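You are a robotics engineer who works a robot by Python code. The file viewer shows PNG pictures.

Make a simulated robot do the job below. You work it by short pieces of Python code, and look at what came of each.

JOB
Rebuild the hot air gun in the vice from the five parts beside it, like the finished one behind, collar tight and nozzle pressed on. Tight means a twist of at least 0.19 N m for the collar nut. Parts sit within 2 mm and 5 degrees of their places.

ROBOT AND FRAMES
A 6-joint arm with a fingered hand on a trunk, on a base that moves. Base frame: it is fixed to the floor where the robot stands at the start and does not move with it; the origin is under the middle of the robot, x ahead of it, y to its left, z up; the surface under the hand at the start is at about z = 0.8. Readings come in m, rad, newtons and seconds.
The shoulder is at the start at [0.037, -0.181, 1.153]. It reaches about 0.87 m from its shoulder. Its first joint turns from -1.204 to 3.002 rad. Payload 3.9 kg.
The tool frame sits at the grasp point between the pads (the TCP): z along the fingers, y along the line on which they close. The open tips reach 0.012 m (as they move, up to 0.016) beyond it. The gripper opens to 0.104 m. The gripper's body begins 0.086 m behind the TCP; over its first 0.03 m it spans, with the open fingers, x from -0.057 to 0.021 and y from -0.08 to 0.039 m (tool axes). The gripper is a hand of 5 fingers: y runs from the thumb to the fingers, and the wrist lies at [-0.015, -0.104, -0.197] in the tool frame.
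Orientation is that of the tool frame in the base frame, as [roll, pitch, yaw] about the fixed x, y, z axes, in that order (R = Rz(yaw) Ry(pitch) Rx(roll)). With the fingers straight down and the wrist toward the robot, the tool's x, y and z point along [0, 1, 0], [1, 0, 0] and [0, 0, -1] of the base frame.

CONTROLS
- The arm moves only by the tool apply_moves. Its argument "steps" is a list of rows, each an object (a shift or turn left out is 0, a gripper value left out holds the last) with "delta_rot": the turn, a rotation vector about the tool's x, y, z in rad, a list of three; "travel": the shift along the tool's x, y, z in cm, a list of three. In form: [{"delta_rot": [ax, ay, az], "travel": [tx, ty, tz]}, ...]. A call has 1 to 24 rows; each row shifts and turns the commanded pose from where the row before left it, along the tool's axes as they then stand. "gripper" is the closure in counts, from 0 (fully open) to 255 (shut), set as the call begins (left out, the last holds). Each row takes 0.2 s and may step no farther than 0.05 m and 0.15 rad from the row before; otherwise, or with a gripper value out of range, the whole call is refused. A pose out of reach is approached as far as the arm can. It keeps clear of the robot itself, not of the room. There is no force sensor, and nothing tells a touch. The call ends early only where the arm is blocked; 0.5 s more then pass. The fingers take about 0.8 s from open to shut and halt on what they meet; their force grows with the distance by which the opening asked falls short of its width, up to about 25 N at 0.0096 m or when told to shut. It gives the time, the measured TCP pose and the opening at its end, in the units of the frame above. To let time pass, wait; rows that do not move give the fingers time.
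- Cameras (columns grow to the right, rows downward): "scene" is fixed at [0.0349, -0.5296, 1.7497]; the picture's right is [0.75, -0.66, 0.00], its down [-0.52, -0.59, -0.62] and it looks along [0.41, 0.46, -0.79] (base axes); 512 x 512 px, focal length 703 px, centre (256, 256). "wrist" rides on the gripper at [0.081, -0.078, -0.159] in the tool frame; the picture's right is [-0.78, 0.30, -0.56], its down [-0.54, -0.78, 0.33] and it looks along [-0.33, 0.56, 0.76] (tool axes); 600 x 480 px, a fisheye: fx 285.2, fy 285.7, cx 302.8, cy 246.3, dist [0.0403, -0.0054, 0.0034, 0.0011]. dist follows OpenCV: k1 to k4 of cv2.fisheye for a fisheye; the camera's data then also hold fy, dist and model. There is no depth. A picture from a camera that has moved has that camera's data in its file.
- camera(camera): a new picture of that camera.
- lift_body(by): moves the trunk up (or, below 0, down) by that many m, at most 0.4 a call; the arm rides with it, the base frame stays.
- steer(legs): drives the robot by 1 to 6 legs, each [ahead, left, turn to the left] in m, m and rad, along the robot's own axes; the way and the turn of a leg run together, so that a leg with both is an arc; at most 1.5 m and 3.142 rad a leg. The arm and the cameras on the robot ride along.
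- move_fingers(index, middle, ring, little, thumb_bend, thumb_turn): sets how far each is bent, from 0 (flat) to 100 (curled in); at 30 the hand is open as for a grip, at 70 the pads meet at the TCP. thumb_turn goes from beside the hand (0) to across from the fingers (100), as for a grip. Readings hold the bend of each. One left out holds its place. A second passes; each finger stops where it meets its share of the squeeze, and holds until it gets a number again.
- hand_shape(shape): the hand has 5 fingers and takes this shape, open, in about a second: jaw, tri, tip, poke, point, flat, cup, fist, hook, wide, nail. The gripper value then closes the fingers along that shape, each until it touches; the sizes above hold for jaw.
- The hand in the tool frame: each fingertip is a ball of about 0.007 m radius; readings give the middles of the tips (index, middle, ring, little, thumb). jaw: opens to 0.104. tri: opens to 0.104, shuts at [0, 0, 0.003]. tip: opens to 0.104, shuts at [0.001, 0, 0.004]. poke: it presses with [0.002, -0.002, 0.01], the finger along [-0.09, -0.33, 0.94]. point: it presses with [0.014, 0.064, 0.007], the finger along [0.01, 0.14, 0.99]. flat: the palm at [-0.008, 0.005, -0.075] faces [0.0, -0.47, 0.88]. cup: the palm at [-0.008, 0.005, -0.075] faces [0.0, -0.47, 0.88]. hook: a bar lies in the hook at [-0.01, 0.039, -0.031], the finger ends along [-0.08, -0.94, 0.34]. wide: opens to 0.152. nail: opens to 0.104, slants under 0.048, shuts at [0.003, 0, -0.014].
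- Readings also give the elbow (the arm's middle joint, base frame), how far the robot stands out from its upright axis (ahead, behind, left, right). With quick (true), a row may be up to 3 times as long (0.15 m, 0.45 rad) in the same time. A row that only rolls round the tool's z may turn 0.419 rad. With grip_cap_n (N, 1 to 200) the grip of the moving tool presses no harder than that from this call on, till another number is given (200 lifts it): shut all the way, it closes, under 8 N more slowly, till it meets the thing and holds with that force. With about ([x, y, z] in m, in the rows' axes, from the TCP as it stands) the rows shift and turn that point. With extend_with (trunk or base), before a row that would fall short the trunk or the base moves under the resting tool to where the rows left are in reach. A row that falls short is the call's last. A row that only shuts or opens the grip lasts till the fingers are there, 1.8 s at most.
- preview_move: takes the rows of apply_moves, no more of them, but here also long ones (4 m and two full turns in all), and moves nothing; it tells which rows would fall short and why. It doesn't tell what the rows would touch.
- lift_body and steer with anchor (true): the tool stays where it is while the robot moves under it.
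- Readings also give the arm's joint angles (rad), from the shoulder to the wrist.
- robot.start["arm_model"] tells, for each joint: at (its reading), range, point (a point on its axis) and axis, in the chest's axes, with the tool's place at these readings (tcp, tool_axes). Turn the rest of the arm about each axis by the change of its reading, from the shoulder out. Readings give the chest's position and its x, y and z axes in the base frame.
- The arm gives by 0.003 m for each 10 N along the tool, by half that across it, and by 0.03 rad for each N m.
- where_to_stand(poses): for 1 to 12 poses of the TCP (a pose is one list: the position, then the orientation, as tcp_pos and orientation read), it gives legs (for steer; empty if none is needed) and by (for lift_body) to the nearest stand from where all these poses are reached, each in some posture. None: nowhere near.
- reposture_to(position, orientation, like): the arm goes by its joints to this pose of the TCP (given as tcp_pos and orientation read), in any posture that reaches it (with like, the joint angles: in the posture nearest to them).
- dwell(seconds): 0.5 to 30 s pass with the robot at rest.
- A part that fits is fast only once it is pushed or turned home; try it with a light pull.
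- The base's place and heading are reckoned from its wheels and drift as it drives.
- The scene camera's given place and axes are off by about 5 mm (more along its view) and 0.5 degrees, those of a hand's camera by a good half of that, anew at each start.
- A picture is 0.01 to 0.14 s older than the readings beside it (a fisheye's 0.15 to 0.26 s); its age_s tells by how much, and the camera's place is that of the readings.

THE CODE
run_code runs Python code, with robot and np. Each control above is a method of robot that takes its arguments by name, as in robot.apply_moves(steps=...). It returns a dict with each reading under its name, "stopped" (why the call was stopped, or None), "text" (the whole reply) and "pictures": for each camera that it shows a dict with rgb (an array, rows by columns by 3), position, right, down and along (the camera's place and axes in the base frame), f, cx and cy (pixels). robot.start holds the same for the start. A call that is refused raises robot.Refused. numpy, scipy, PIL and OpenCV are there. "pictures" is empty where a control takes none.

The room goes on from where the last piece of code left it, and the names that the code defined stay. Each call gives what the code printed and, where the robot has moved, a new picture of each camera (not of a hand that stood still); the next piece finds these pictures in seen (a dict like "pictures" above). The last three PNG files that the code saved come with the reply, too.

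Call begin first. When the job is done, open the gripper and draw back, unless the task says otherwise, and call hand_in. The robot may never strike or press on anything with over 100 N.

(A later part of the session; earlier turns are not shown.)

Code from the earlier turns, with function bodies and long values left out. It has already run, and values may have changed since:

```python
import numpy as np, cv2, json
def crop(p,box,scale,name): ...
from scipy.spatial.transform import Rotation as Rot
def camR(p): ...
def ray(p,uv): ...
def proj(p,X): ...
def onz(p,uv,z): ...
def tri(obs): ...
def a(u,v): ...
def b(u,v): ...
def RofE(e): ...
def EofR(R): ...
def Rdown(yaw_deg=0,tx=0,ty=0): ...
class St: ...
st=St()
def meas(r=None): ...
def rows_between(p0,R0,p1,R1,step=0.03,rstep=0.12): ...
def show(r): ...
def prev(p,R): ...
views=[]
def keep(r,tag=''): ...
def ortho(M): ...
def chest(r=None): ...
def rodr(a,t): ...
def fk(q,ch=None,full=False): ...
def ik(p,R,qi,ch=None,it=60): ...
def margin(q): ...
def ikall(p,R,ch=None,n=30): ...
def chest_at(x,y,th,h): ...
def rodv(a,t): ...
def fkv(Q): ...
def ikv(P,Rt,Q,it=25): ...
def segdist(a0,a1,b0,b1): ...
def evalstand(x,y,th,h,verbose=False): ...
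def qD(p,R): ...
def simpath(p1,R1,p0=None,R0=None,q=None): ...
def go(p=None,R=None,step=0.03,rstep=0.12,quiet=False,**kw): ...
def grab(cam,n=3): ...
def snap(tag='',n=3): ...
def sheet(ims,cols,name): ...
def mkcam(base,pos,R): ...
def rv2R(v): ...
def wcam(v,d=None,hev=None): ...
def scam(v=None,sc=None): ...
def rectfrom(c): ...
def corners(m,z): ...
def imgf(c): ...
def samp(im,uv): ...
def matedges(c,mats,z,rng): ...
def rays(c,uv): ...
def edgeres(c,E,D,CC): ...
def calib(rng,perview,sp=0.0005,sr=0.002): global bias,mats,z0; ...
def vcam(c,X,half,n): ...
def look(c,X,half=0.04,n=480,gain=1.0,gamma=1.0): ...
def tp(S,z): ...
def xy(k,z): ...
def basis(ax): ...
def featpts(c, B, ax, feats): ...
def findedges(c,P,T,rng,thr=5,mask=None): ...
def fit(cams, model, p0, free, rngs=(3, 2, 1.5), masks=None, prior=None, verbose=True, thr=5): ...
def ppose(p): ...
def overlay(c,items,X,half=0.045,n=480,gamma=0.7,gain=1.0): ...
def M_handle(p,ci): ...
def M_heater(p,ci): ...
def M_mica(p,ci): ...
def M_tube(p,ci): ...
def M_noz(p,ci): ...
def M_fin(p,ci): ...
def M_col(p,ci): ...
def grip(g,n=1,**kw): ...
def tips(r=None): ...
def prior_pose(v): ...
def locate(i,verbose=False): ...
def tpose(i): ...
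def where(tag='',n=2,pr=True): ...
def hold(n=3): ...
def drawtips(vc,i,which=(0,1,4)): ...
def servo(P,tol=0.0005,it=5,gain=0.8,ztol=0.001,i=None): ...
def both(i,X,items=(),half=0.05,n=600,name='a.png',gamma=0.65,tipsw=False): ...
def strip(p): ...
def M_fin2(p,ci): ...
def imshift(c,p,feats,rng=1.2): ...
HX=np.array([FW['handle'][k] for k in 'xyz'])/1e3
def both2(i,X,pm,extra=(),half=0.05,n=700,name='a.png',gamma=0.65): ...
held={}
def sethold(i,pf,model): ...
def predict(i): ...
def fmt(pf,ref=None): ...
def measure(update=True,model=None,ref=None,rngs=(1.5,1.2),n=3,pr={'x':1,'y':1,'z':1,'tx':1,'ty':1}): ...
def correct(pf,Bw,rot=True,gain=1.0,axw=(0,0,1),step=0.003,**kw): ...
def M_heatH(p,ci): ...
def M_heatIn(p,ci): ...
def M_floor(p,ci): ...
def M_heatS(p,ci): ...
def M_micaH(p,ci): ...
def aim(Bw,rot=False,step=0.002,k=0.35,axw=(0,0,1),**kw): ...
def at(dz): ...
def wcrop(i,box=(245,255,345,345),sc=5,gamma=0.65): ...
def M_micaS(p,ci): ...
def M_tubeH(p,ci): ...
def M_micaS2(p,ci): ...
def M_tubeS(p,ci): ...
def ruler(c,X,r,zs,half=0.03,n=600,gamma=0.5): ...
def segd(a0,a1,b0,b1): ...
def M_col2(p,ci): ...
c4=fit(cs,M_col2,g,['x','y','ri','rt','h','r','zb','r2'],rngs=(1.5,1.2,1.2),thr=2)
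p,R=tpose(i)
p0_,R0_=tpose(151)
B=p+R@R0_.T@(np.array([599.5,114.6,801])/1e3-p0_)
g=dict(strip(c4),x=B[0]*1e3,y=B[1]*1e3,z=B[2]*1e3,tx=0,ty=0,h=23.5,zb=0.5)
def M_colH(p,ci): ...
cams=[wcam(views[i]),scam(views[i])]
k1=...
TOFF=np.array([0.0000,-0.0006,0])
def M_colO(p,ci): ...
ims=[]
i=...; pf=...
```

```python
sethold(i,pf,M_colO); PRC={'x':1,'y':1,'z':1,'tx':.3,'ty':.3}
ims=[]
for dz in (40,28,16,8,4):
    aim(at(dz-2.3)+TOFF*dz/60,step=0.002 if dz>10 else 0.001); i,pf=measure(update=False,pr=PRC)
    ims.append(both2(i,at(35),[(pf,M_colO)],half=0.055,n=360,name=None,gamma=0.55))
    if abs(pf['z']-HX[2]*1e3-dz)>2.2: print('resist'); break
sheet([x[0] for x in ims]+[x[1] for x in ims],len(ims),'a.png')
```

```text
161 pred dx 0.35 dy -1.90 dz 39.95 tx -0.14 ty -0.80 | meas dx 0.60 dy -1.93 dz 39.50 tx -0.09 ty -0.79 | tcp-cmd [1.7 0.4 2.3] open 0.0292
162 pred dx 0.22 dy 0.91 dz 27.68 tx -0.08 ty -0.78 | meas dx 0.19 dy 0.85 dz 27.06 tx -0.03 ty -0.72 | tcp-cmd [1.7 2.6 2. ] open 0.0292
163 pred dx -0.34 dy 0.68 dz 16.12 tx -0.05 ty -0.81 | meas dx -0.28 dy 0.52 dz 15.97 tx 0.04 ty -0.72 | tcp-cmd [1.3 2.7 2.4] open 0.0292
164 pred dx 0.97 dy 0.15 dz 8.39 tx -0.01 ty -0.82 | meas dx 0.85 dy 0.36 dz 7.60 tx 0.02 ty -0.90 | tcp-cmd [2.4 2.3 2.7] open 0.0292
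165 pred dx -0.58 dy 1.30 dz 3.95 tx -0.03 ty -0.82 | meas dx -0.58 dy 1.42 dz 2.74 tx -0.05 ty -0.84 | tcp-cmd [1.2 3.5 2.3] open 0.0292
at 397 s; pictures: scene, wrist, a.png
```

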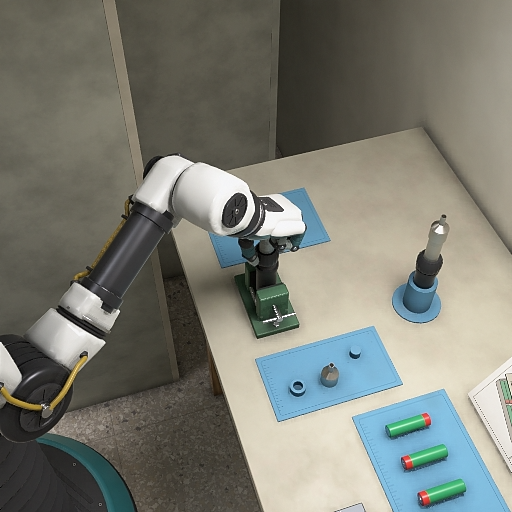

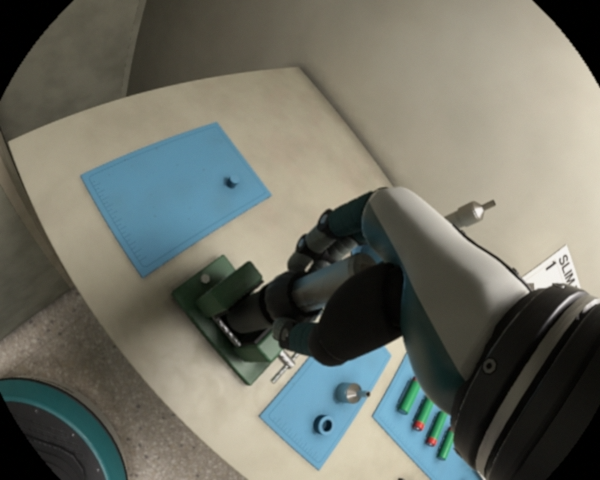

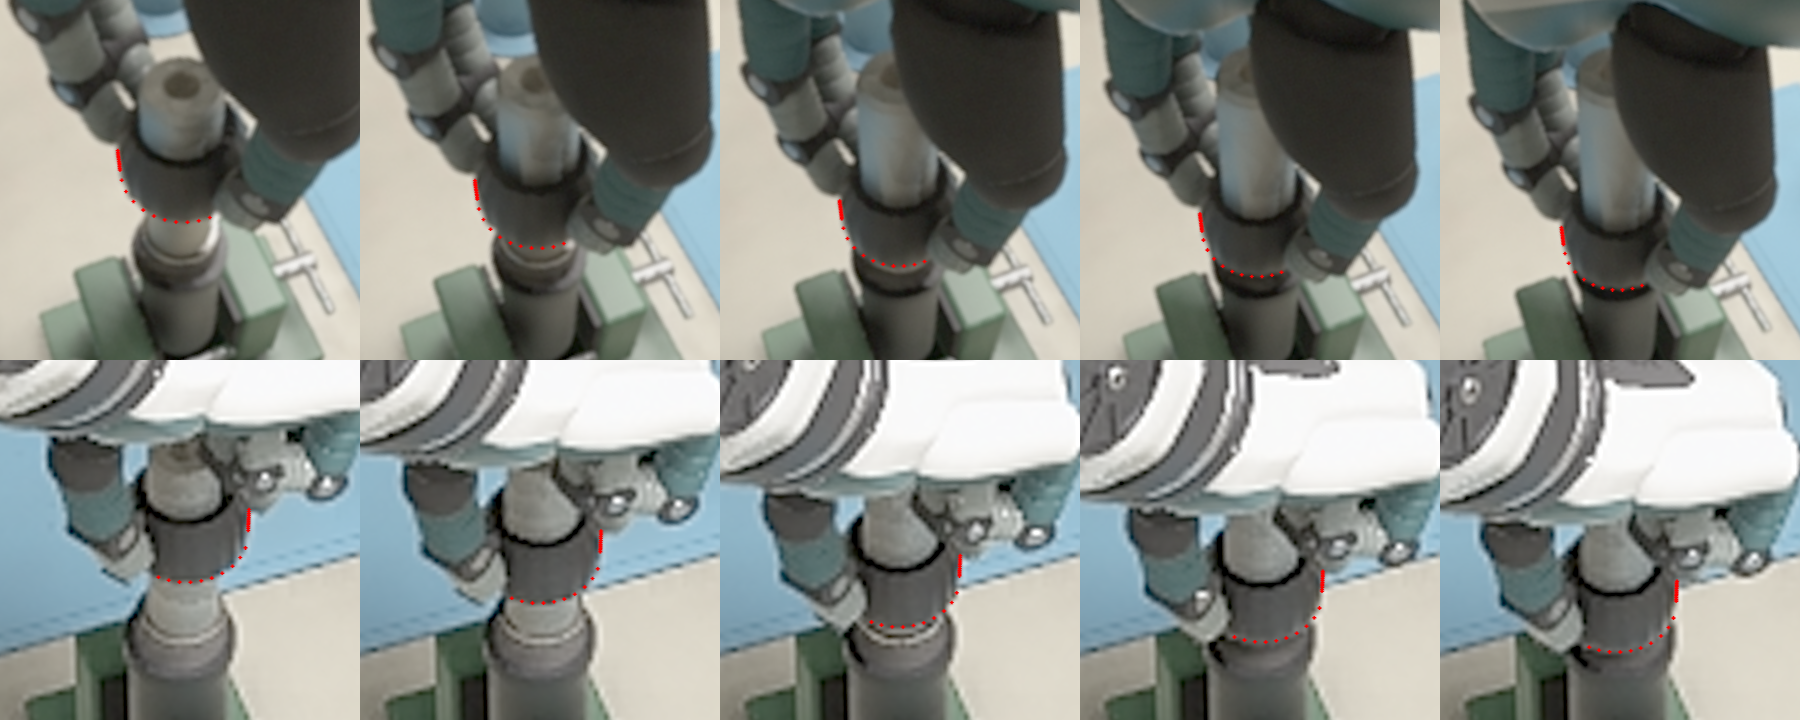

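```python
aim(at(3-2.3),step=0.001,k=0.5); i,pf=measure(update=False,pr=PRC)
ims=[]
for dz in (1,-1,-3,-5,-7):
    aim(at(dz-2.3),step=0.001,k=0.3); i,pf=measure(update=False,pr=PRC)
    ims.append(both2(i,at(20),[(pf,M_colO)],half=0.05,n=360,name=None,gamma=0.55))
    lag=(tpose(i)[0]-st.p)[2]*1e3
    if lag>4.2: print('resist'); break
sheet([x[0] for x in ims]+[x[1] for x in ims],len(ims),'a.png')
```

```text
166 pred dx 0.51 dy 0.14 dz 2.79 tx -0.01 ty -0.82 | meas dx 0.49 dy -0.20 dz 1.43 tx 0.05 ty -0.88 | tcp-cmd [2.  3.  2.1] open 0.0292
167 pred dx 0.69 dy -0.03 dz 0.07 tx 0.02 ty -0.83 | meas dx 0.72 dy 0.25 dz -0.59 tx -0.02 ty -0.88 | tcp-cmd [2.4 2.9 1.4] open 0.03
168 pred dx 0.20 dy 0.33 dz -1.56 tx 0.03 ty -0.81 | meas dx 0.52 dy 0.30 dz -2.75 tx 0.05 ty -0.75 | tcp-cmd [2.1 3.2 1.7] open 0.0298
169 pred dx 0.03 dy 0.13 dz -1.99 tx -0.11 ty -0.88 | meas dx 0.55 dy 0.32 dz -2.73 tx -0.10 ty -0.84 | tcp-cmd [1.9 3.1 3.3] open 0.0298
170 pred dx 0.48 dy 0.00 dz -2.50 tx -0.20 ty -0.91 | meas dx 0.58 dy 0.31 dz -2.74 tx -0.14 ty -0.81 | tcp-cmd [2.4 3.  4.8] open 0.0299
resist
at 404 s; pictures: scene, wrist, a.png
```

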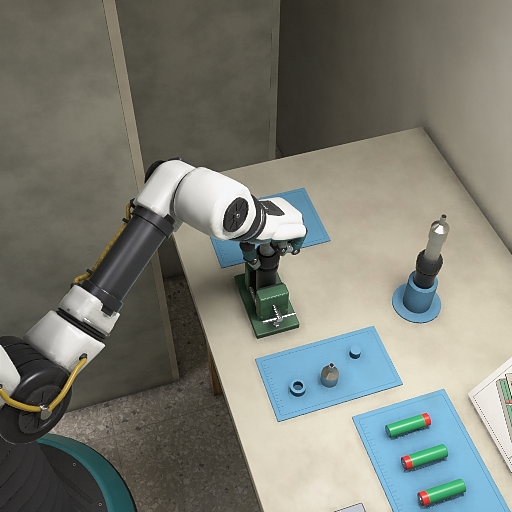

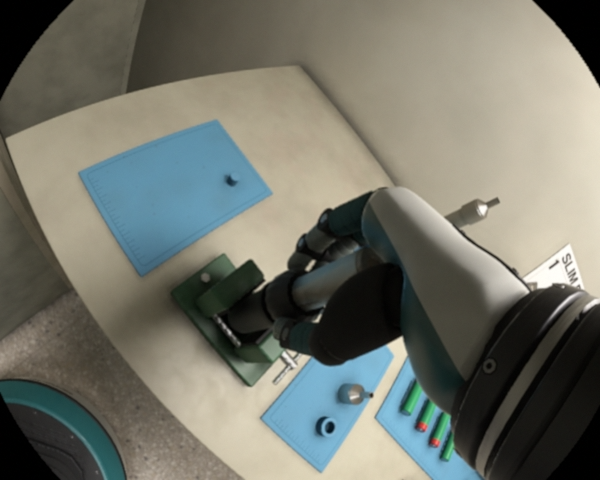

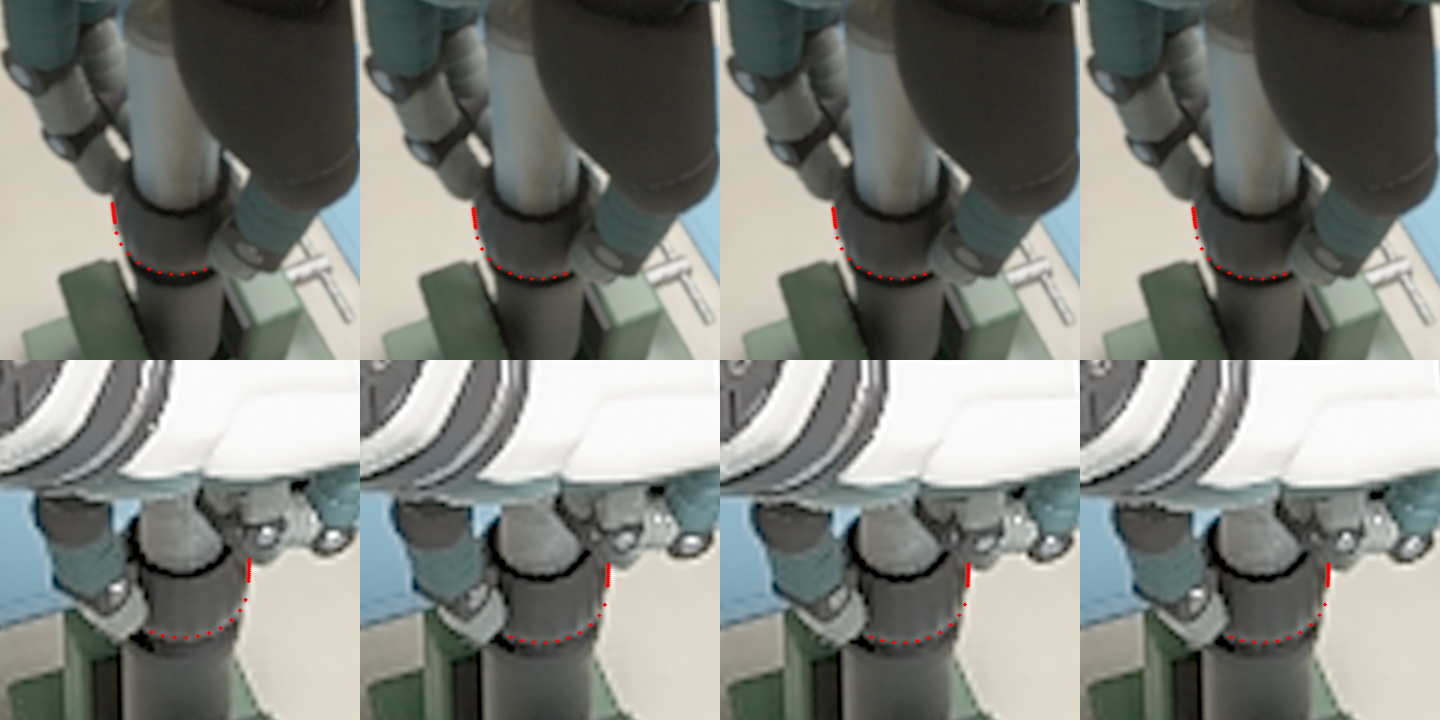

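```python
def Rz(d): return Rot.from_euler('z',d,degrees=True).as_matrix()
def yawof(R): return np.degrees(np.arctan2(R[1,1],R[0,1]))
def M_colW(p,ci): return [('c',p['ri'],p['h'],0,40),('c',p['r'],0,40,80,-1),('s',p['r'],2,p['r'],13,-1)]
col=dict(strip(k1),x=HX[0]*1e3+0.3,y=HX[1]*1e3,z=HX[2]*1e3-2.7,tx=0,ty=0)
log=[]
def cstate(tag='',fitcol=True):
    i=where(n=2,pr=False); p,R=tpose(i); e=Rot.from_matrix(R@st.R.T).as_rotvec()*1000
    if fitcol:
        pf=fit([wcam(views[i])],M_colW,col,['x','y','z'],rngs=(2,1.5,1.2),thr=2,prior={'x':0.3,'y':0.3,'z':3},verbose=False); col['z']=pf['z']
    else: pf=col
    log.append((i,tag,yawof(st.R),e[2],pf['z']-HX[2]*1e3))
    print(i,tag,f"yaw {yawof(st.R):.1f} roterr {np.round(e,1)} tcp-axis {np.round((p-HX)*1000,1)} lag {np.round((p-st.p)*1000,1)} collar {fmt(pf)[:26]} open {st.last['opening']}")
    held['i']=i; held['pf']=pf; return i,pf
def turn(deg,dz=0,dxy=(0,0),rstep=0.07,**kw):
    c=np.r_[HX[:2]-st.bias[:2],st.p[2]]
    return go(c+Rz(deg)@(st.p-c)+[dxy[0]/1e3,dxy[1]/1e3,dz/1e3],Rz(deg)@st.R,rstep=rstep,step=0.002,quiet=True,**kw)
print(st.bias); i,pf=cstate()
go(st.p+[0,0,0.001],quiet=True)
ims=[]
for k in range(4):
    turn(-15,-0.1); i,pf=cstate('cw'); ims.append(both2(i,at(10),[(pf,M_colW)],half=0.04,n=400,name=None,gamma=0.5))
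sheet([x[0] for x in ims]+[x[1] for x in ims],len(ims),'a.png')
```

```text
[0.0019 0.003  0.0023]
171  yaw 0.0 roterr [ 7.1  2.9 -0.4] tcp-axis [ 1.3 -0.2 12.4] lag [2.4 3.1 4.8] collar dx 0.77 dy 0.16 dz -1.13 t open 0.0299
172 cw yaw -15.0 roterr [ 2.3 -2.  -1. ] tcp-axis [ 0.5 -0.1 11.9] lag [1.7 3.4 3.5] collar dx 0.54 dy 0.07 dz -1.91 t open 0.0311
173 cw yaw -30.0 roterr [ 0.9 -2.   1.5] tcp-axis [ 0.2 -0.3 11.4] lag [1.6 3.3 3.1] collar dx 0.49 dy 0.03 dz -2.38 t open 0.0315
174 cw yaw -45.0 roterr [-4.3  0.8 -2.5] tcp-axis [ 0.2 -0.2 11.6] lag [1.7 3.5 3.4] collar dx 0.35 dy -0.05 dz -2.57  open 0.0314
175 cw yaw -60.0 roterr [-6.2  0.4 -3.6] tcp-axis [ 0.2  0.2 11.7] lag [1.9 4.  3.5] collar dx 0.22 dy -0.02 dz -3.00  open 0.0313
at 412 s; pictures: scene, wrist, a.png
```

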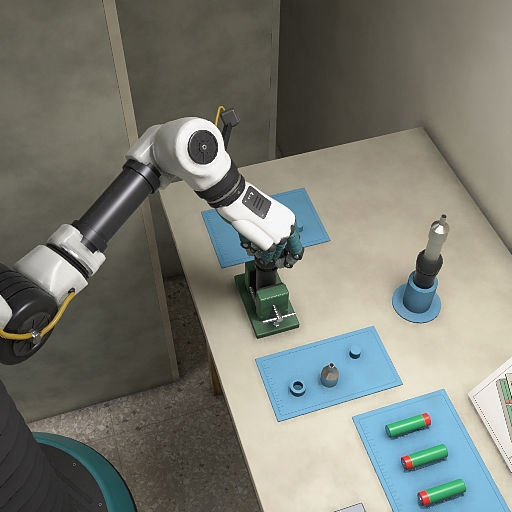

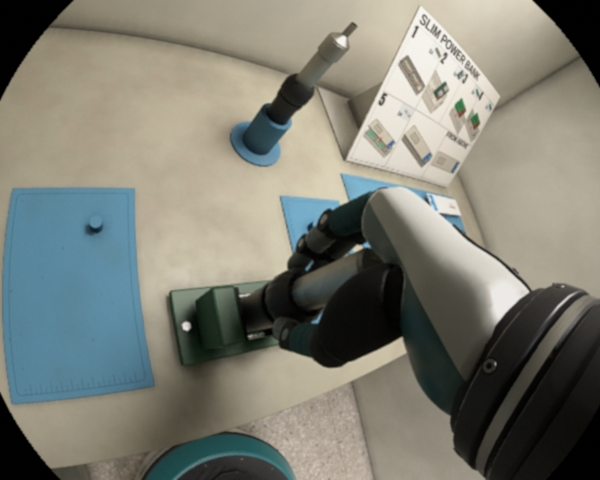

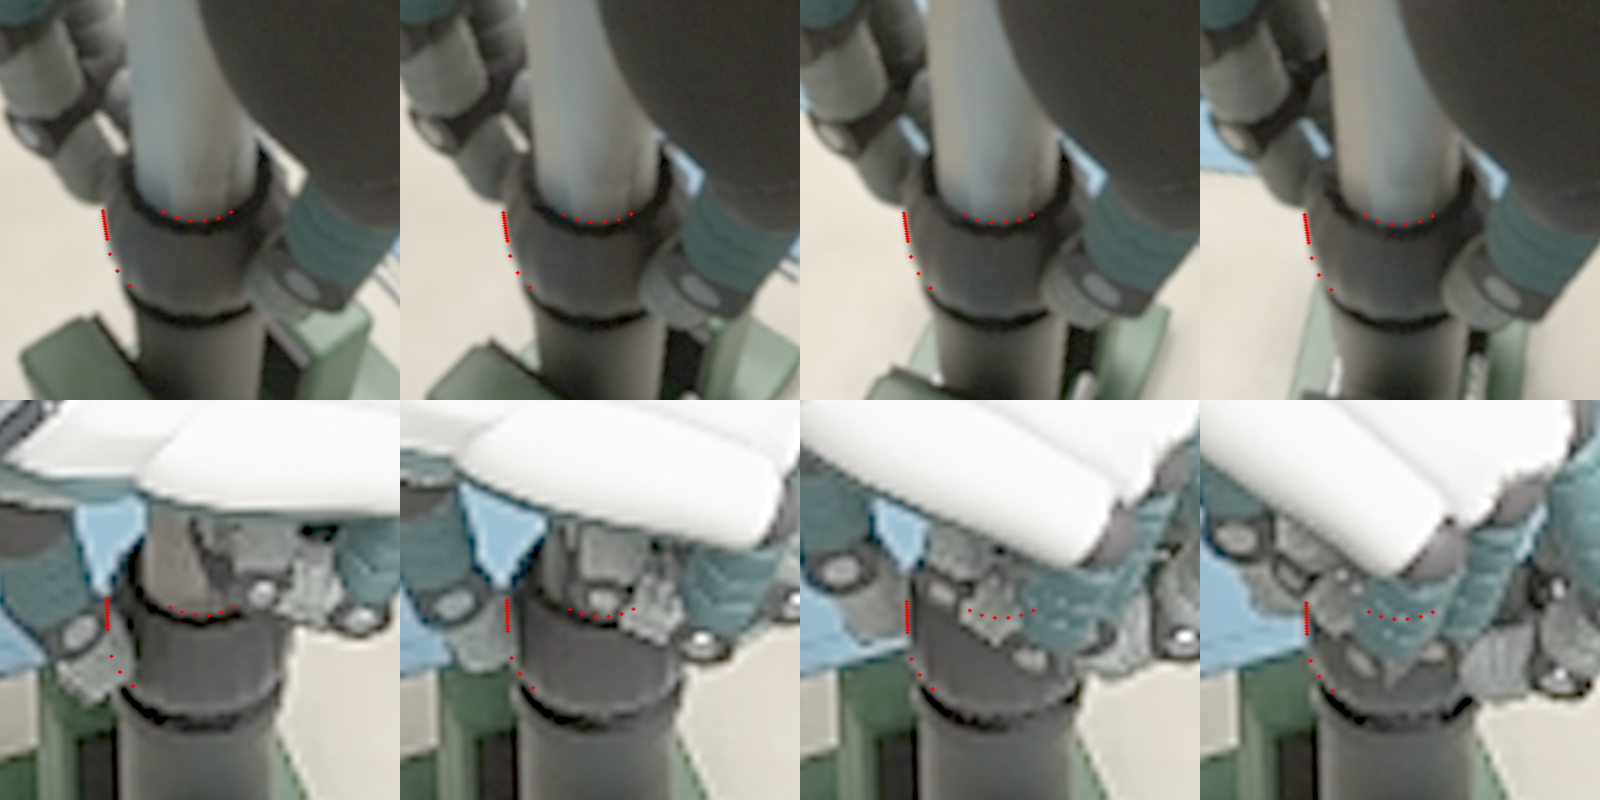

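```python
turn(-15,-0.1); i,pf=cstate('cw')
go(st.p+[0,0,0.001],quiet=True)
r=grip(150); r=grip(120); print(r['opening'])
go(st.p+[0,0,0.003],step=0.002,quiet=True); i,pf=cstate('open')
turn(75,rstep=0.12); i,pf=cstate('back'); ims=both2(i,at(25),[(pf,M_colW)],half=0.06,n=600,name=None,gamma=0.5); iref0=i
turn(65,rstep=0.12); i,pf=cstate('back'); ims+=both2(i,at(25),[(pf,M_colW)],half=0.06,n=600,name=None,gamma=0.5)
sheet(ims,2,'a.png')
```

```text
176 cw yaw -75.0 roterr [-6.7 -4.2 -1.8] tcp-axis [ 0.3  0.4 11.7] lag [2.2 4.2 3.7] collar dx -0.07 dy 0.06 dz -3.05  open 0.0307
0.0532
177 open yaw -75.0 roterr [-4.   1.  -0.8] tcp-axis [-1.2 -0.5 14.5] lag [0.7 3.3 2.5] collar dx 0.17 dy 0.00 dz -2.92 t open 0.0532
178 back yaw 0.0 roterr [ 5.   1.8 -0.9] tcp-axis [-0.   0.9 14.6] lag [1.2 4.1 2.6] collar dx 0.56 dy 0.10 dz -1.46 t open 0.0532
179 back yaw 65.0 roterr [5.2 1.3 0.3] tcp-axis [ 1.4  0.8 14.6] lag [2.8 3.2 2.6] collar dx 0.33 dy -0.28 dz -2.22  open 0.0532
at 423 s; pictures: scene, wrist, a.png
```

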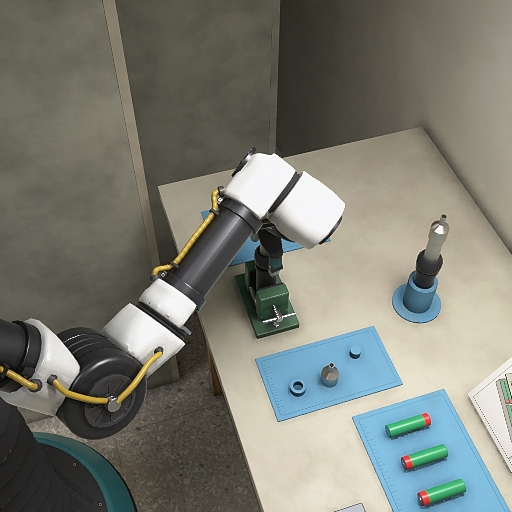

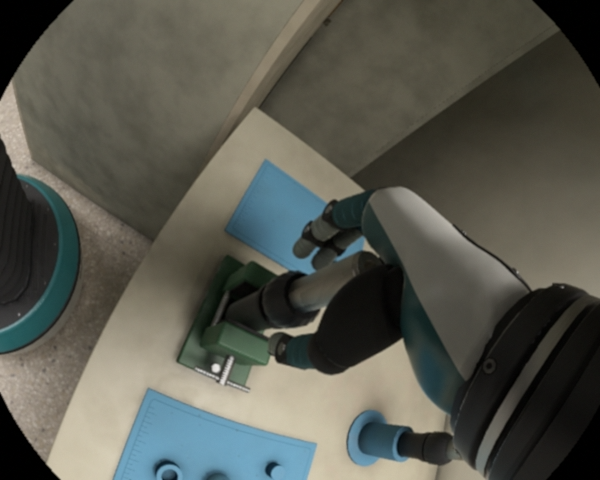

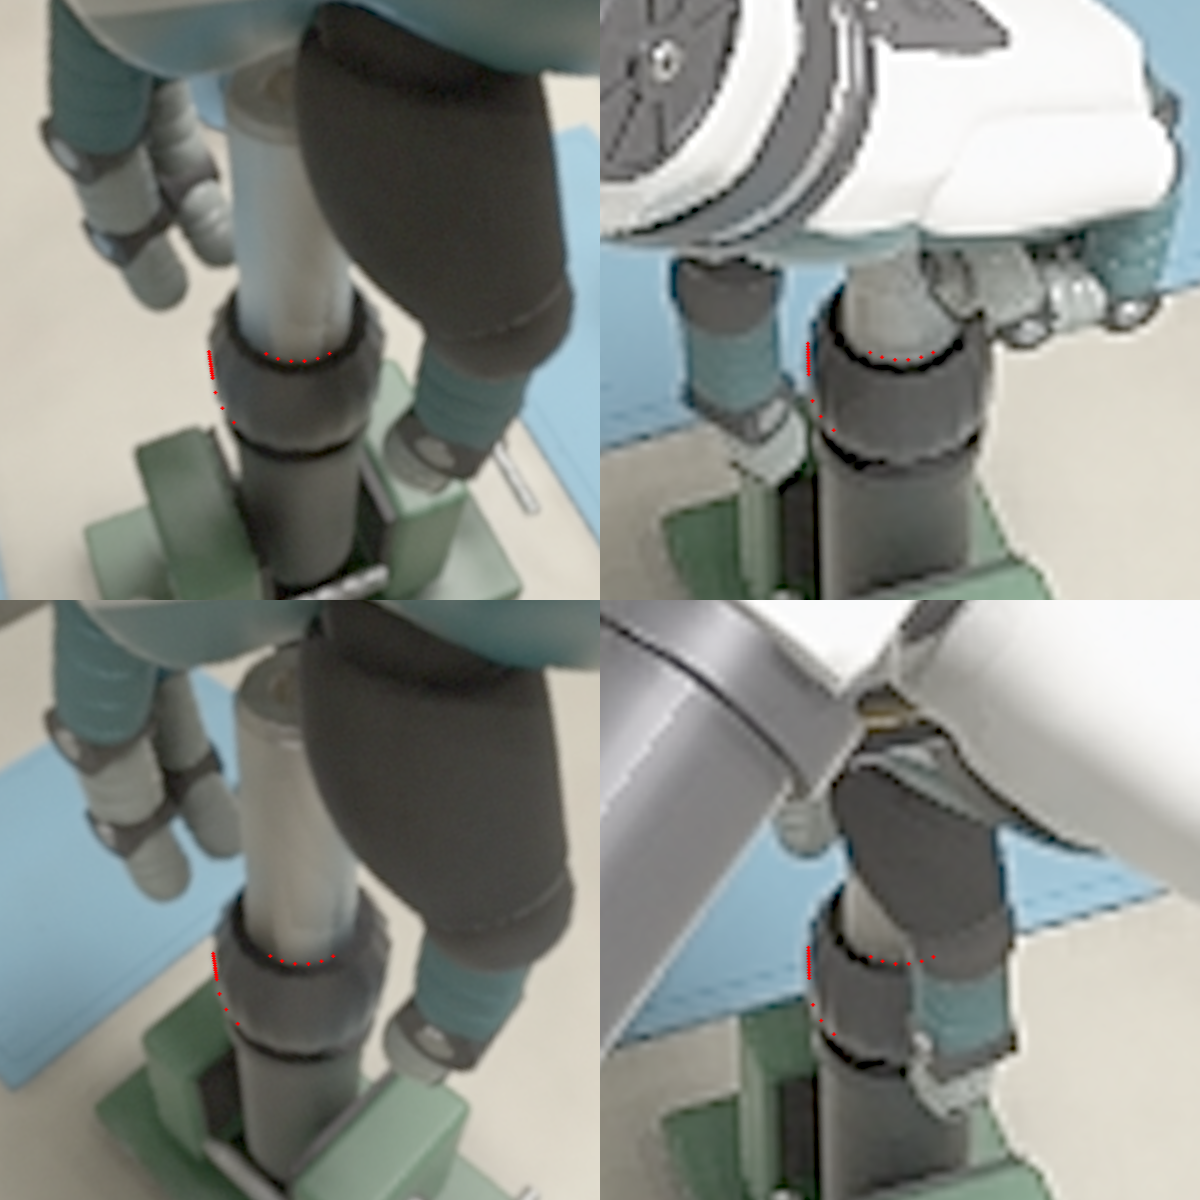

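```python
tot=75.
def recenter(dz,it=2):
    for k in range(it):
        p,R=tpose(held['i']); e=at(dz)+[0.0003,0,0]-p
        if np.linalg.norm(e[:2])<0.0009 and abs(e[2])<0.0007: break
        go(st.p+e*[0.7,0.7,0.9],step=0.002,quiet=True); held['i']=where(n=2,pr=False)
    p,R=tpose(held['i']); st.bias=0.5*st.bias+0.5*(p-st.p)
def stroke(gz,pitch=1.5,cap=10,n=4,lagmax=7):
    global tot
    recenter(gz)
    grip(145); grip(255,grip_cap_n=6); grip(255,n=1,grip_cap_n=cap); i,pf=cstate('grip'); t0_=tips()[[0,1,4],0]
    hard=False
    for k in range(n):
        turn(-140/n,-pitch*140/n/360); tot+=140/n; i,pf=cstate('cw'); print('      tips dx',np.round(tips()[[0,1,4],0]-t0_,1))
        if log[-1][3]>lagmax: hard=True; print('HARD'); return i,True
    return i,False
def back():
    grip(150); grip(120); y=yawof(st.R)
    turn(-y,rstep=0.14); i,pf=cstate('REF total %.0f'%tot); refs.append((tot,i,pf['z']-HX[2]*1e3))
    turn(65,rstep=0.14); cstate('back',False); return i
refs=[(75,iref0,-1.46)]
ims=[]
for s_ in range(2):
    i,hard=stroke(14.0-0.6*s_)
    ims.append(both2(i,at(25),[],half=0.06,n=400,name=None,gamma=0.5)[0])
    if hard: break
    i=back(); ims+=both2(i,at(25),[],half=0.06,n=400,name=None,gamma=0.5)
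sheet(ims,3,'a.png'); print(refs)
```

```text
181 grip yaw 65.0 roterr [ 5.   5.9 -0.5] tcp-axis [ 1.   0.2 14.3] lag [3.2 3.2 2.8] collar dx 0.40 dy -0.37 dz -0.58  open 0.0294
182 cw yaw 30.0 roterr [10.5  3.9 -2.1] tcp-axis [ 0.2 -0.5 14. ] lag [2.4 2.5 2.6] collar dx 0.28 dy -0.55 dz -1.47  open 0.0295
      tips dx [-0.2 -2.7  0.5]
183 cw yaw -5.0 roterr [2.8 0.4 4.1] tcp-axis [ 0.2  0.8 13.6] lag [2.3 3.9 2.4] collar dx 0.62 dy 0.15 dz -2.45 t open 0.0292
      tips dx [-0.2 -1.3 -0.1]
184 cw yaw -40.0 roterr [ 1.3  1.7 -0.2] tcp-axis [ 0.2  0.6 13.1] lag [2.4 3.8 2. ] collar dx 0.21 dy -0.07 dz -3.40  open 0.03
      tips dx [-0.2 -1.3 -0.1]
185 cw yaw -75.0 roterr [-6.8 -0.4 -4.1] tcp-axis [-0.2  0.8 13.5] lag [2.  4.  2.6] collar dx 0.19 dy 0.09 dz -3.08 t open 0.0299
      tips dx [ 0.9 -1.3  0.7]
186 REF total 215 yaw -0.0 roterr [ 2.1 -0.1  0.7] tcp-axis [-1.6  1.5 13.7] lag [0.6 4.6 2.8] collar dx 0.58 dy 0.12 dz -2.07 t open 0.0543
187 back yaw 65.0 roterr [ 0.9  1.8 -1.3] tcp-axis [ 0.2 -0.9 14.1] lag [2.4 2.1 3.2] collar dx 0.30 dy 0.00 dz -2.07 t open 0.0543
188 grip yaw 65.0 roterr [ 0.6  2.6 -3. ] tcp-axis [ 0.1 -0.5 14.1] lag [2.3 2.5 3.1] collar dx 0.33 dy -0.14 dz -2.31  open 0.0307
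189 cw yaw 30.0 roterr [9.7 3.5 0.5] tcp-axis [ 0.1 -0.6 14.1] lag [2.5 2.4 3.3] collar dx 0.30 dy -0.56 dz -2.04  open 0.0302
      tips dx [ 0.9 -1.3  0. ]
190 cw yaw -5.0 roterr [1.8 1.2 1.1] tcp-axis [-0.3  0.9 13.8] lag [2.3 3.7 3.2] collar dx 0.57 dy 0.12 dz -2.99 t open 0.0297
      tips dx [ 1.1 -1.4 -1. ]
191 cw yaw -40.0 roterr [-2.7  0.9 -4.7] tcp-axis [-0.2  0.9 13.3] lag [2.6 3.6 2.8] collar dx 0.30 dy -0.03 dz -3.73  open 0.0313
      tips dx [ 1.4 -1.4 -1. ]
192 cw yaw -75.0 roterr [-7.9  0.2 -5.3] tcp-axis [-0.1  1.8 13.5] lag [2.6 4.1 3.2] collar dx -0.05 dy 0.09 dz -3.94  open 0.0308
      tips dx [ 1.4 -0.9 -1. ]
193 REF total 355 yaw -0.0 roterr [-2.8  4.2 -0.3] tcp-axis [ 0.4  0.2 14. ] lag [3.  3.1 3.7] collar dx 0.61 dy 0.13 dz -2.75 t open 0.0532
194 back yaw 65.0 roterr [ 2.8  4.4 -1.4] tcp-axis [ 0.1 -0.5 14.3] lag [2.3 2.5 3.9] collar dx 0.30 dy 0.00 dz -2.75 t open 0.0532
[(75, 178, -1.46), (215.0, 186, np.float64(-2.0737881699926675)), (355.0, 193, np.float64(-2.749797932126171))]
at 469 s; pictures: scene, wrist, a.png
```

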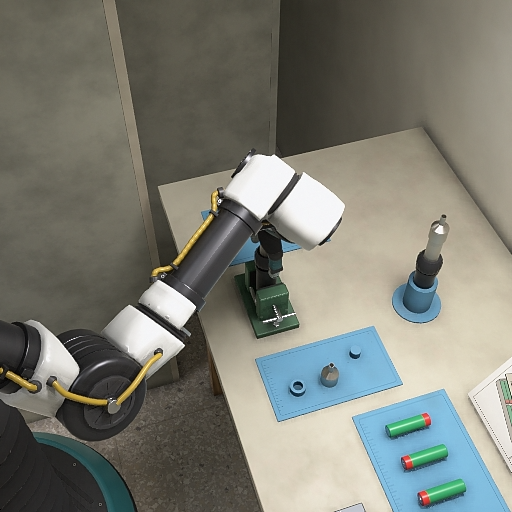

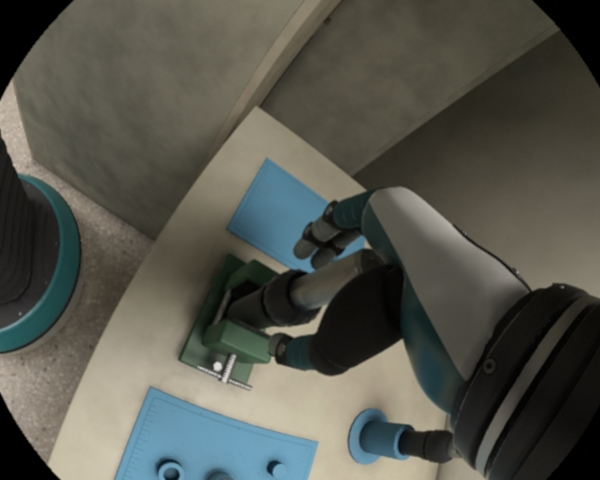

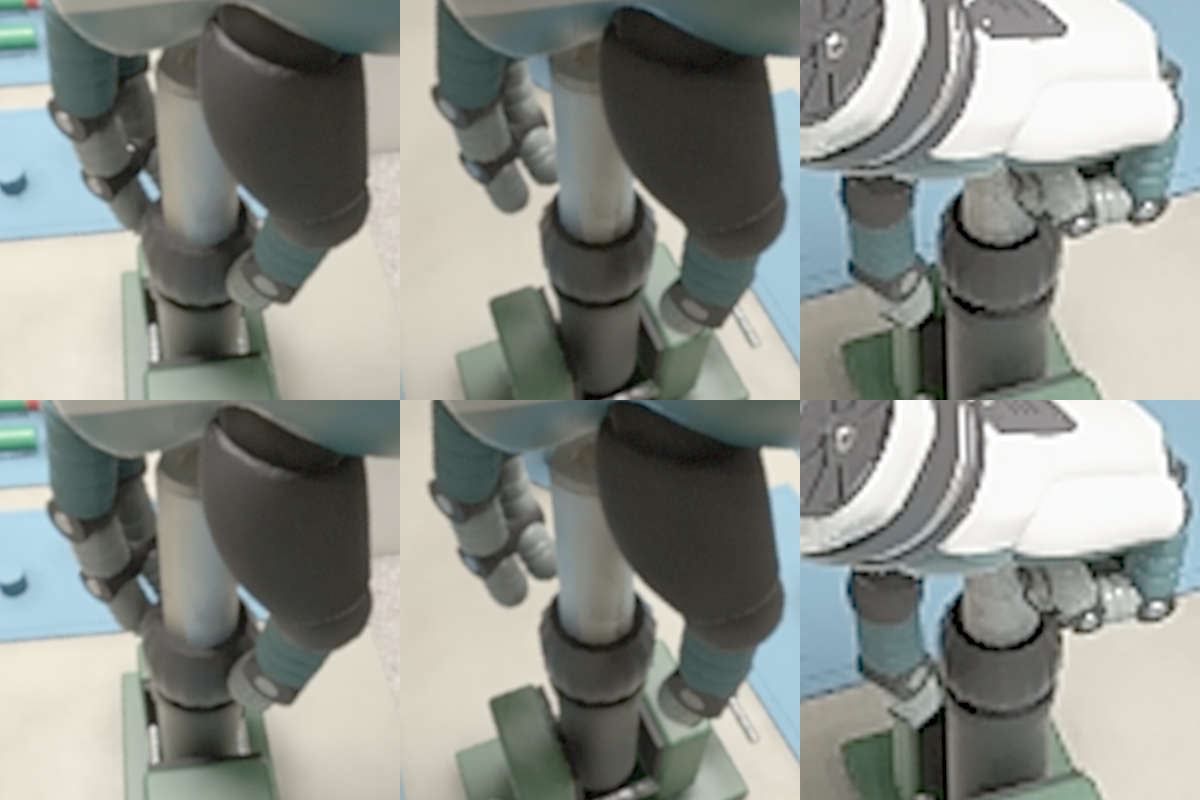

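```python
ims=[]
for s_ in range(3):
    i,hard=stroke(refs[-1][2]+15.4,pitch=1.7)
    ims.append(both2(i,at(25),[],half=0.06,n=400,name=None,gamma=0.5)[0])
    if hard: break
    i=back(); ims+=both2(i,at(25),[],half=0.06,n=400,name=None,gamma=0.5)
    if refs[-2][2]-refs[-1][2]<0.35: print('little progress'); break
sheet(ims,3,'a.png'); print([(a_,b_,round(float(c_),2)) for a_,b_,c_ in refs])
```

```text
197 grip yaw 65.0 roterr [ 3.1  8.  -2.4] tcp-axis [ 0.   0.4 12.8] lag [1.4 2.6 4.7] collar dx 0.45 dy -0.49 dz -1.55  open 0.0282
198 cw yaw 30.0 roterr [ 4.9  0.3 -3.3] tcp-axis [ 0.1  0.1 12.3] lag [1.3 2.5 4.4] collar dx 0.34 dy -0.78 dz -2.71  open 0.0288
      tips dx [0. 0. 0.]
199 cw yaw -5.0 roterr [3.4 6.1 1.3] tcp-axis [ 0.8  1.2 12.1] lag [2.  3.8 4.4] collar dx 0.51 dy 0.10 dz -3.05 t open 0.0289
      tips dx [ 0.   0.  -0.9]
200 cw yaw -40.0 roterr [ 1.  -1.7 -2.5] tcp-axis [ 0.8  0.9 11.2] lag [2.1 3.8 3.7] collar dx 0.13 dy -0.11 dz -4.43  open 0.0296
      tips dx [ 0.   1.1 -0.4]
201 cw yaw -75.0 roterr [-5.6  1.5 -8. ] tcp-axis [ 0.3  1.2 11.8] lag [1.9 4.2 4.5] collar dx -0.16 dy 0.10 dz -4.54  open 0.0287
      tips dx [0.  1.1 0.2]
202 REF total 495 yaw 0.0 roterr [ 3.9  1.7 -2.2] tcp-axis [ 1.1  2.1 11.7] lag [2.2 4.8 4.3] collar dx 0.54 dy 0.30 dz -3.34 t open 0.0535
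203 back yaw 65.0 roterr [-0.3  3.5 -0.7] tcp-axis [ 0.7  1.8 12.6] lag [2.1 4.  5.2] collar dx 0.30 dy 0.00 dz -3.34 t open 0.0535
206 grip yaw 65.0 roterr [ 0.1  5.  -2.1] tcp-axis [ 0.5  0.2 11.8] lag [2.4 4.3 4.6] collar dx 0.42 dy -0.53 dz -3.17  open 0.0304
207 cw yaw 30.0 roterr [ 4.2  7.2 -4.6] tcp-axis [ 0.1 -0.1 11.9] lag [2.5 3.9 4.8] collar dx 0.31 dy -0.75 dz -3.33  open 0.0295
      tips dx [ 0.  -1.  -0.4]
208 cw yaw -5.0 roterr [4.  2.4 1.3] tcp-axis [ 0.9  0.4 11.2] lag [3.6 4.1 4.3] collar dx 0.41 dy 0.06 dz -3.88 t open 0.0301
      tips dx [ 0.  -2.2  0.4]
209 cw yaw -40.0 roterr [-1.  -2.1 -7.6] tcp-axis [ 0.7  1.  10.9] lag [3.4 4.1 4.2] collar dx 0.20 dy -0.10 dz -5.06  open 0.0302
      tips dx [-0.2 -2.2 -0.8]
210 cw yaw -75.0 roterr [-5.1 -1.8 -7.7] tcp-axis [ 0.3  1.3 11.7] lag [2.7 4.  5.2] collar dx -0.22 dy 0.12 dz -5.19  open 0.0287
      tips dx [-0.6 -1.1 -0.1]
211 REF total 635 yaw -0.0 roterr [ 1.1  5.7 -5.8] tcp-axis [ 0.4  1.2 11.9] lag [3.  4.9 5.3] collar dx 0.56 dy 0.21 dz -3.87 t open 0.053
212 back yaw 65.0 roterr [ 2.4  6.9 -3.8] tcp-axis [ 1.4 -0.5 11.4] lag [3.3 3.6 4.8] collar dx 0.30 dy 0.00 dz -3.87 t open 0.053
214 grip yaw 65.0 roterr [ 3.4  4.6 -4.6] tcp-axis [ 1.   0.6 11.3] lag [3.7 4.3 4.6] collar dx 0.42 dy -0.45 dz -3.82  open 0.0296
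215 cw yaw 30.0 roterr [10.4  1.  -5.7] tcp-axis [ 0.9 -0.2 11.3] lag [3.6 3.6 4.8] collar dx 0.32 dy -0.68 dz -3.94  open 0.0293
      tips dx [ 0.   0.6 -0.3]
216 cw yaw -5.0 roterr [ 1.9 -2.9 -2.8] tcp-axis [ 0.9 -0.1 11.3] lag [3.8 3.6 4.9] collar dx 0.49 dy 0.07 dz -4.57 t open 0.0296
      tips dx [-0.2  0.6  1. ]
217 cw yaw -40.0 roterr [-4.6 -2.6 -9.4] tcp-axis [ 0.4 -0.1 10.8] lag [3.3 3.5 4.6] collar dx 0.21 dy -0.03 dz -5.48  open 0.0297
      tips dx [-0.2  2.   0.5]
218 cw yaw -75.0 roterr [-10.4  -0.7 -10.8] tcp-axis [ 0.5  0.2 11. ] lag [3.5 3.8 4.9] collar dx -0.46 dy 0.12 dz -5.82  open 0.0299
      tips dx [-0.1  0.5 -0.1]
219 REF total 775 yaw -0.0 roterr [-2.4  2.  -6. ] tcp-axis [ 0.2  0.3 11.8] lag [3.  4.1 5.8] collar dx 0.51 dy 0.42 dz -4.23 t open 0.0541
220 back yaw 65.0 roterr [ 1.   2.3 -5.8] tcp-axis [ 0.2  0.1 12.5] lag [2.9 3.9 6.4] collar dx 0.30 dy 0.00 dz -4.23 t open 0.0541
[(75, 178, -1.46), (215.0, 186, -2.07), (355.0, 193, -2.75), (495.0, 202, -3.34), (635.0, 211, -3.87), (775.0, 219, -4.23)]
at 539 s; pictures: scene, wrist, a.png
```

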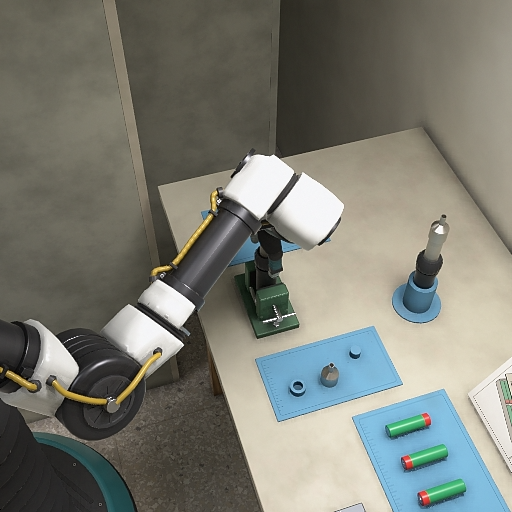

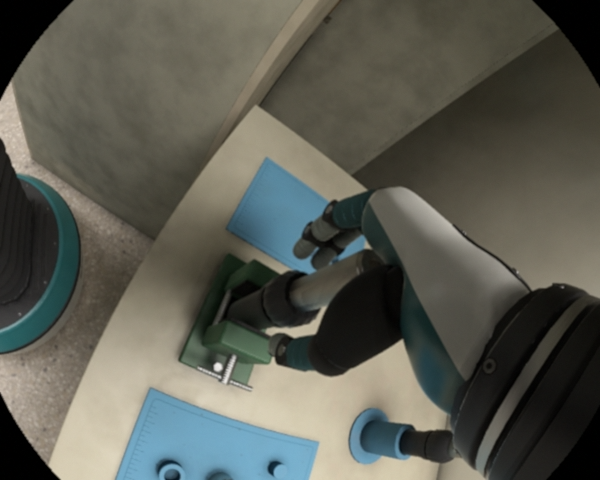

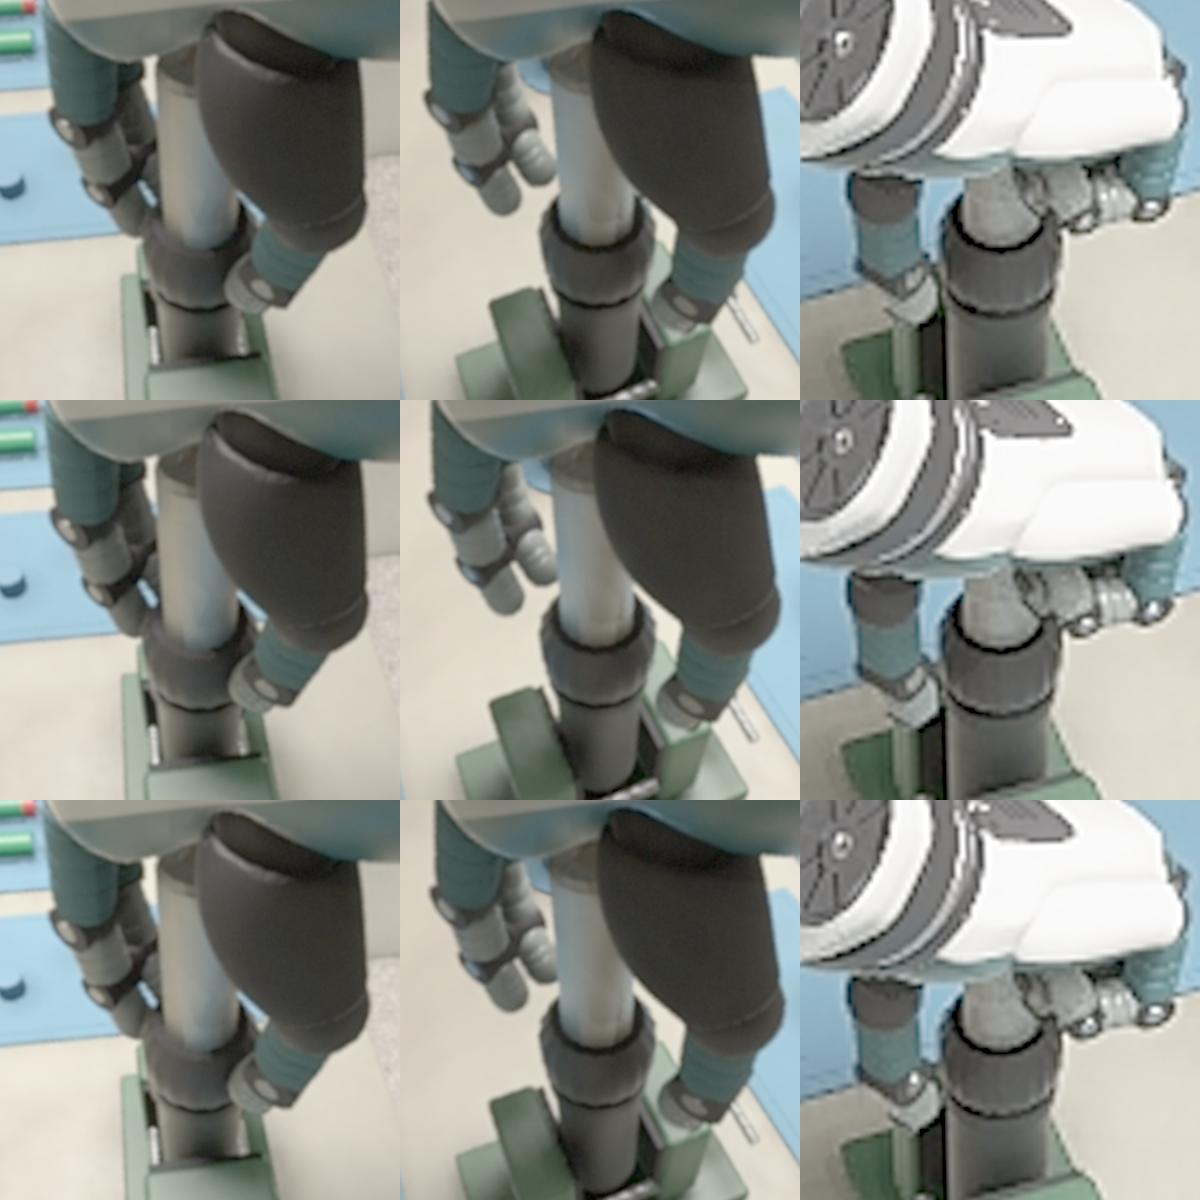

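```python
for d in (3,3,3,-3,-3,-3,-2):
    go(st.p+[0,0,d/1e3],step=0.0015,quiet=True); i,_=cstate('dz %d'%d,False)
    if (tpose(i)[0]-st.p)[2]>0.008: break
both2(i,at(60),[],half=0.05,n=600,gamma=0.5);
```

```text
221 dz 3 yaw 65.0 roterr [ 0.7  3.6 -7. ] tcp-axis [-0.4  0.2 14.6] lag [2.2 4.  5.6] collar dx 0.30 dy 0.00 dz -4.23 t open 0.0541
222 dz 3 yaw 65.0 roterr [ 0.4  5.  -7.2] tcp-axis [-0.3  0.6 17.7] lag [2.4 4.4 5.6] collar dx 0.30 dy 0.00 dz -4.23 t open 0.0541
223 dz 3 yaw 65.0 roterr [ 0.9  4.9 -7. ] tcp-axis [ 0.5  0.2 20.3] lag [3.2 4.  5.2] collar dx 0.30 dy 0.00 dz -4.23 t open 0.0541
224 dz -3 yaw 65.0 roterr [ 1.   5.2 -7. ] tcp-axis [-0.6 -0.2 17.3] lag [2.  3.6 5.3] collar dx 0.30 dy 0.00 dz -4.23 t open 0.0541
225 dz -3 yaw 65.0 roterr [ 0.6  7.3 -7.3] tcp-axis [-0.5  0.3 14.6] lag [2.2 4.1 5.6] collar dx 0.30 dy 0.00 dz -4.23 t open 0.0541
226 dz -3 yaw 65.0 roterr [ 1.   4.7 -7.1] tcp-axis [-0.9  0.4 11. ] lag [1.8 4.2 4.9] collar dx 0.30 dy 0.00 dz -4.23 t open 0.0541
227 dz -2 yaw 65.0 roterr [ 0.8  5.1 -7.4] tcp-axis [-0.1  0.1  9.3] lag [2.5 3.9 5.2] collar dx 0.30 dy 0.00 dz -4.23 t open 0.0541
at 548 s; pictures: scene, wrist, a.png
```

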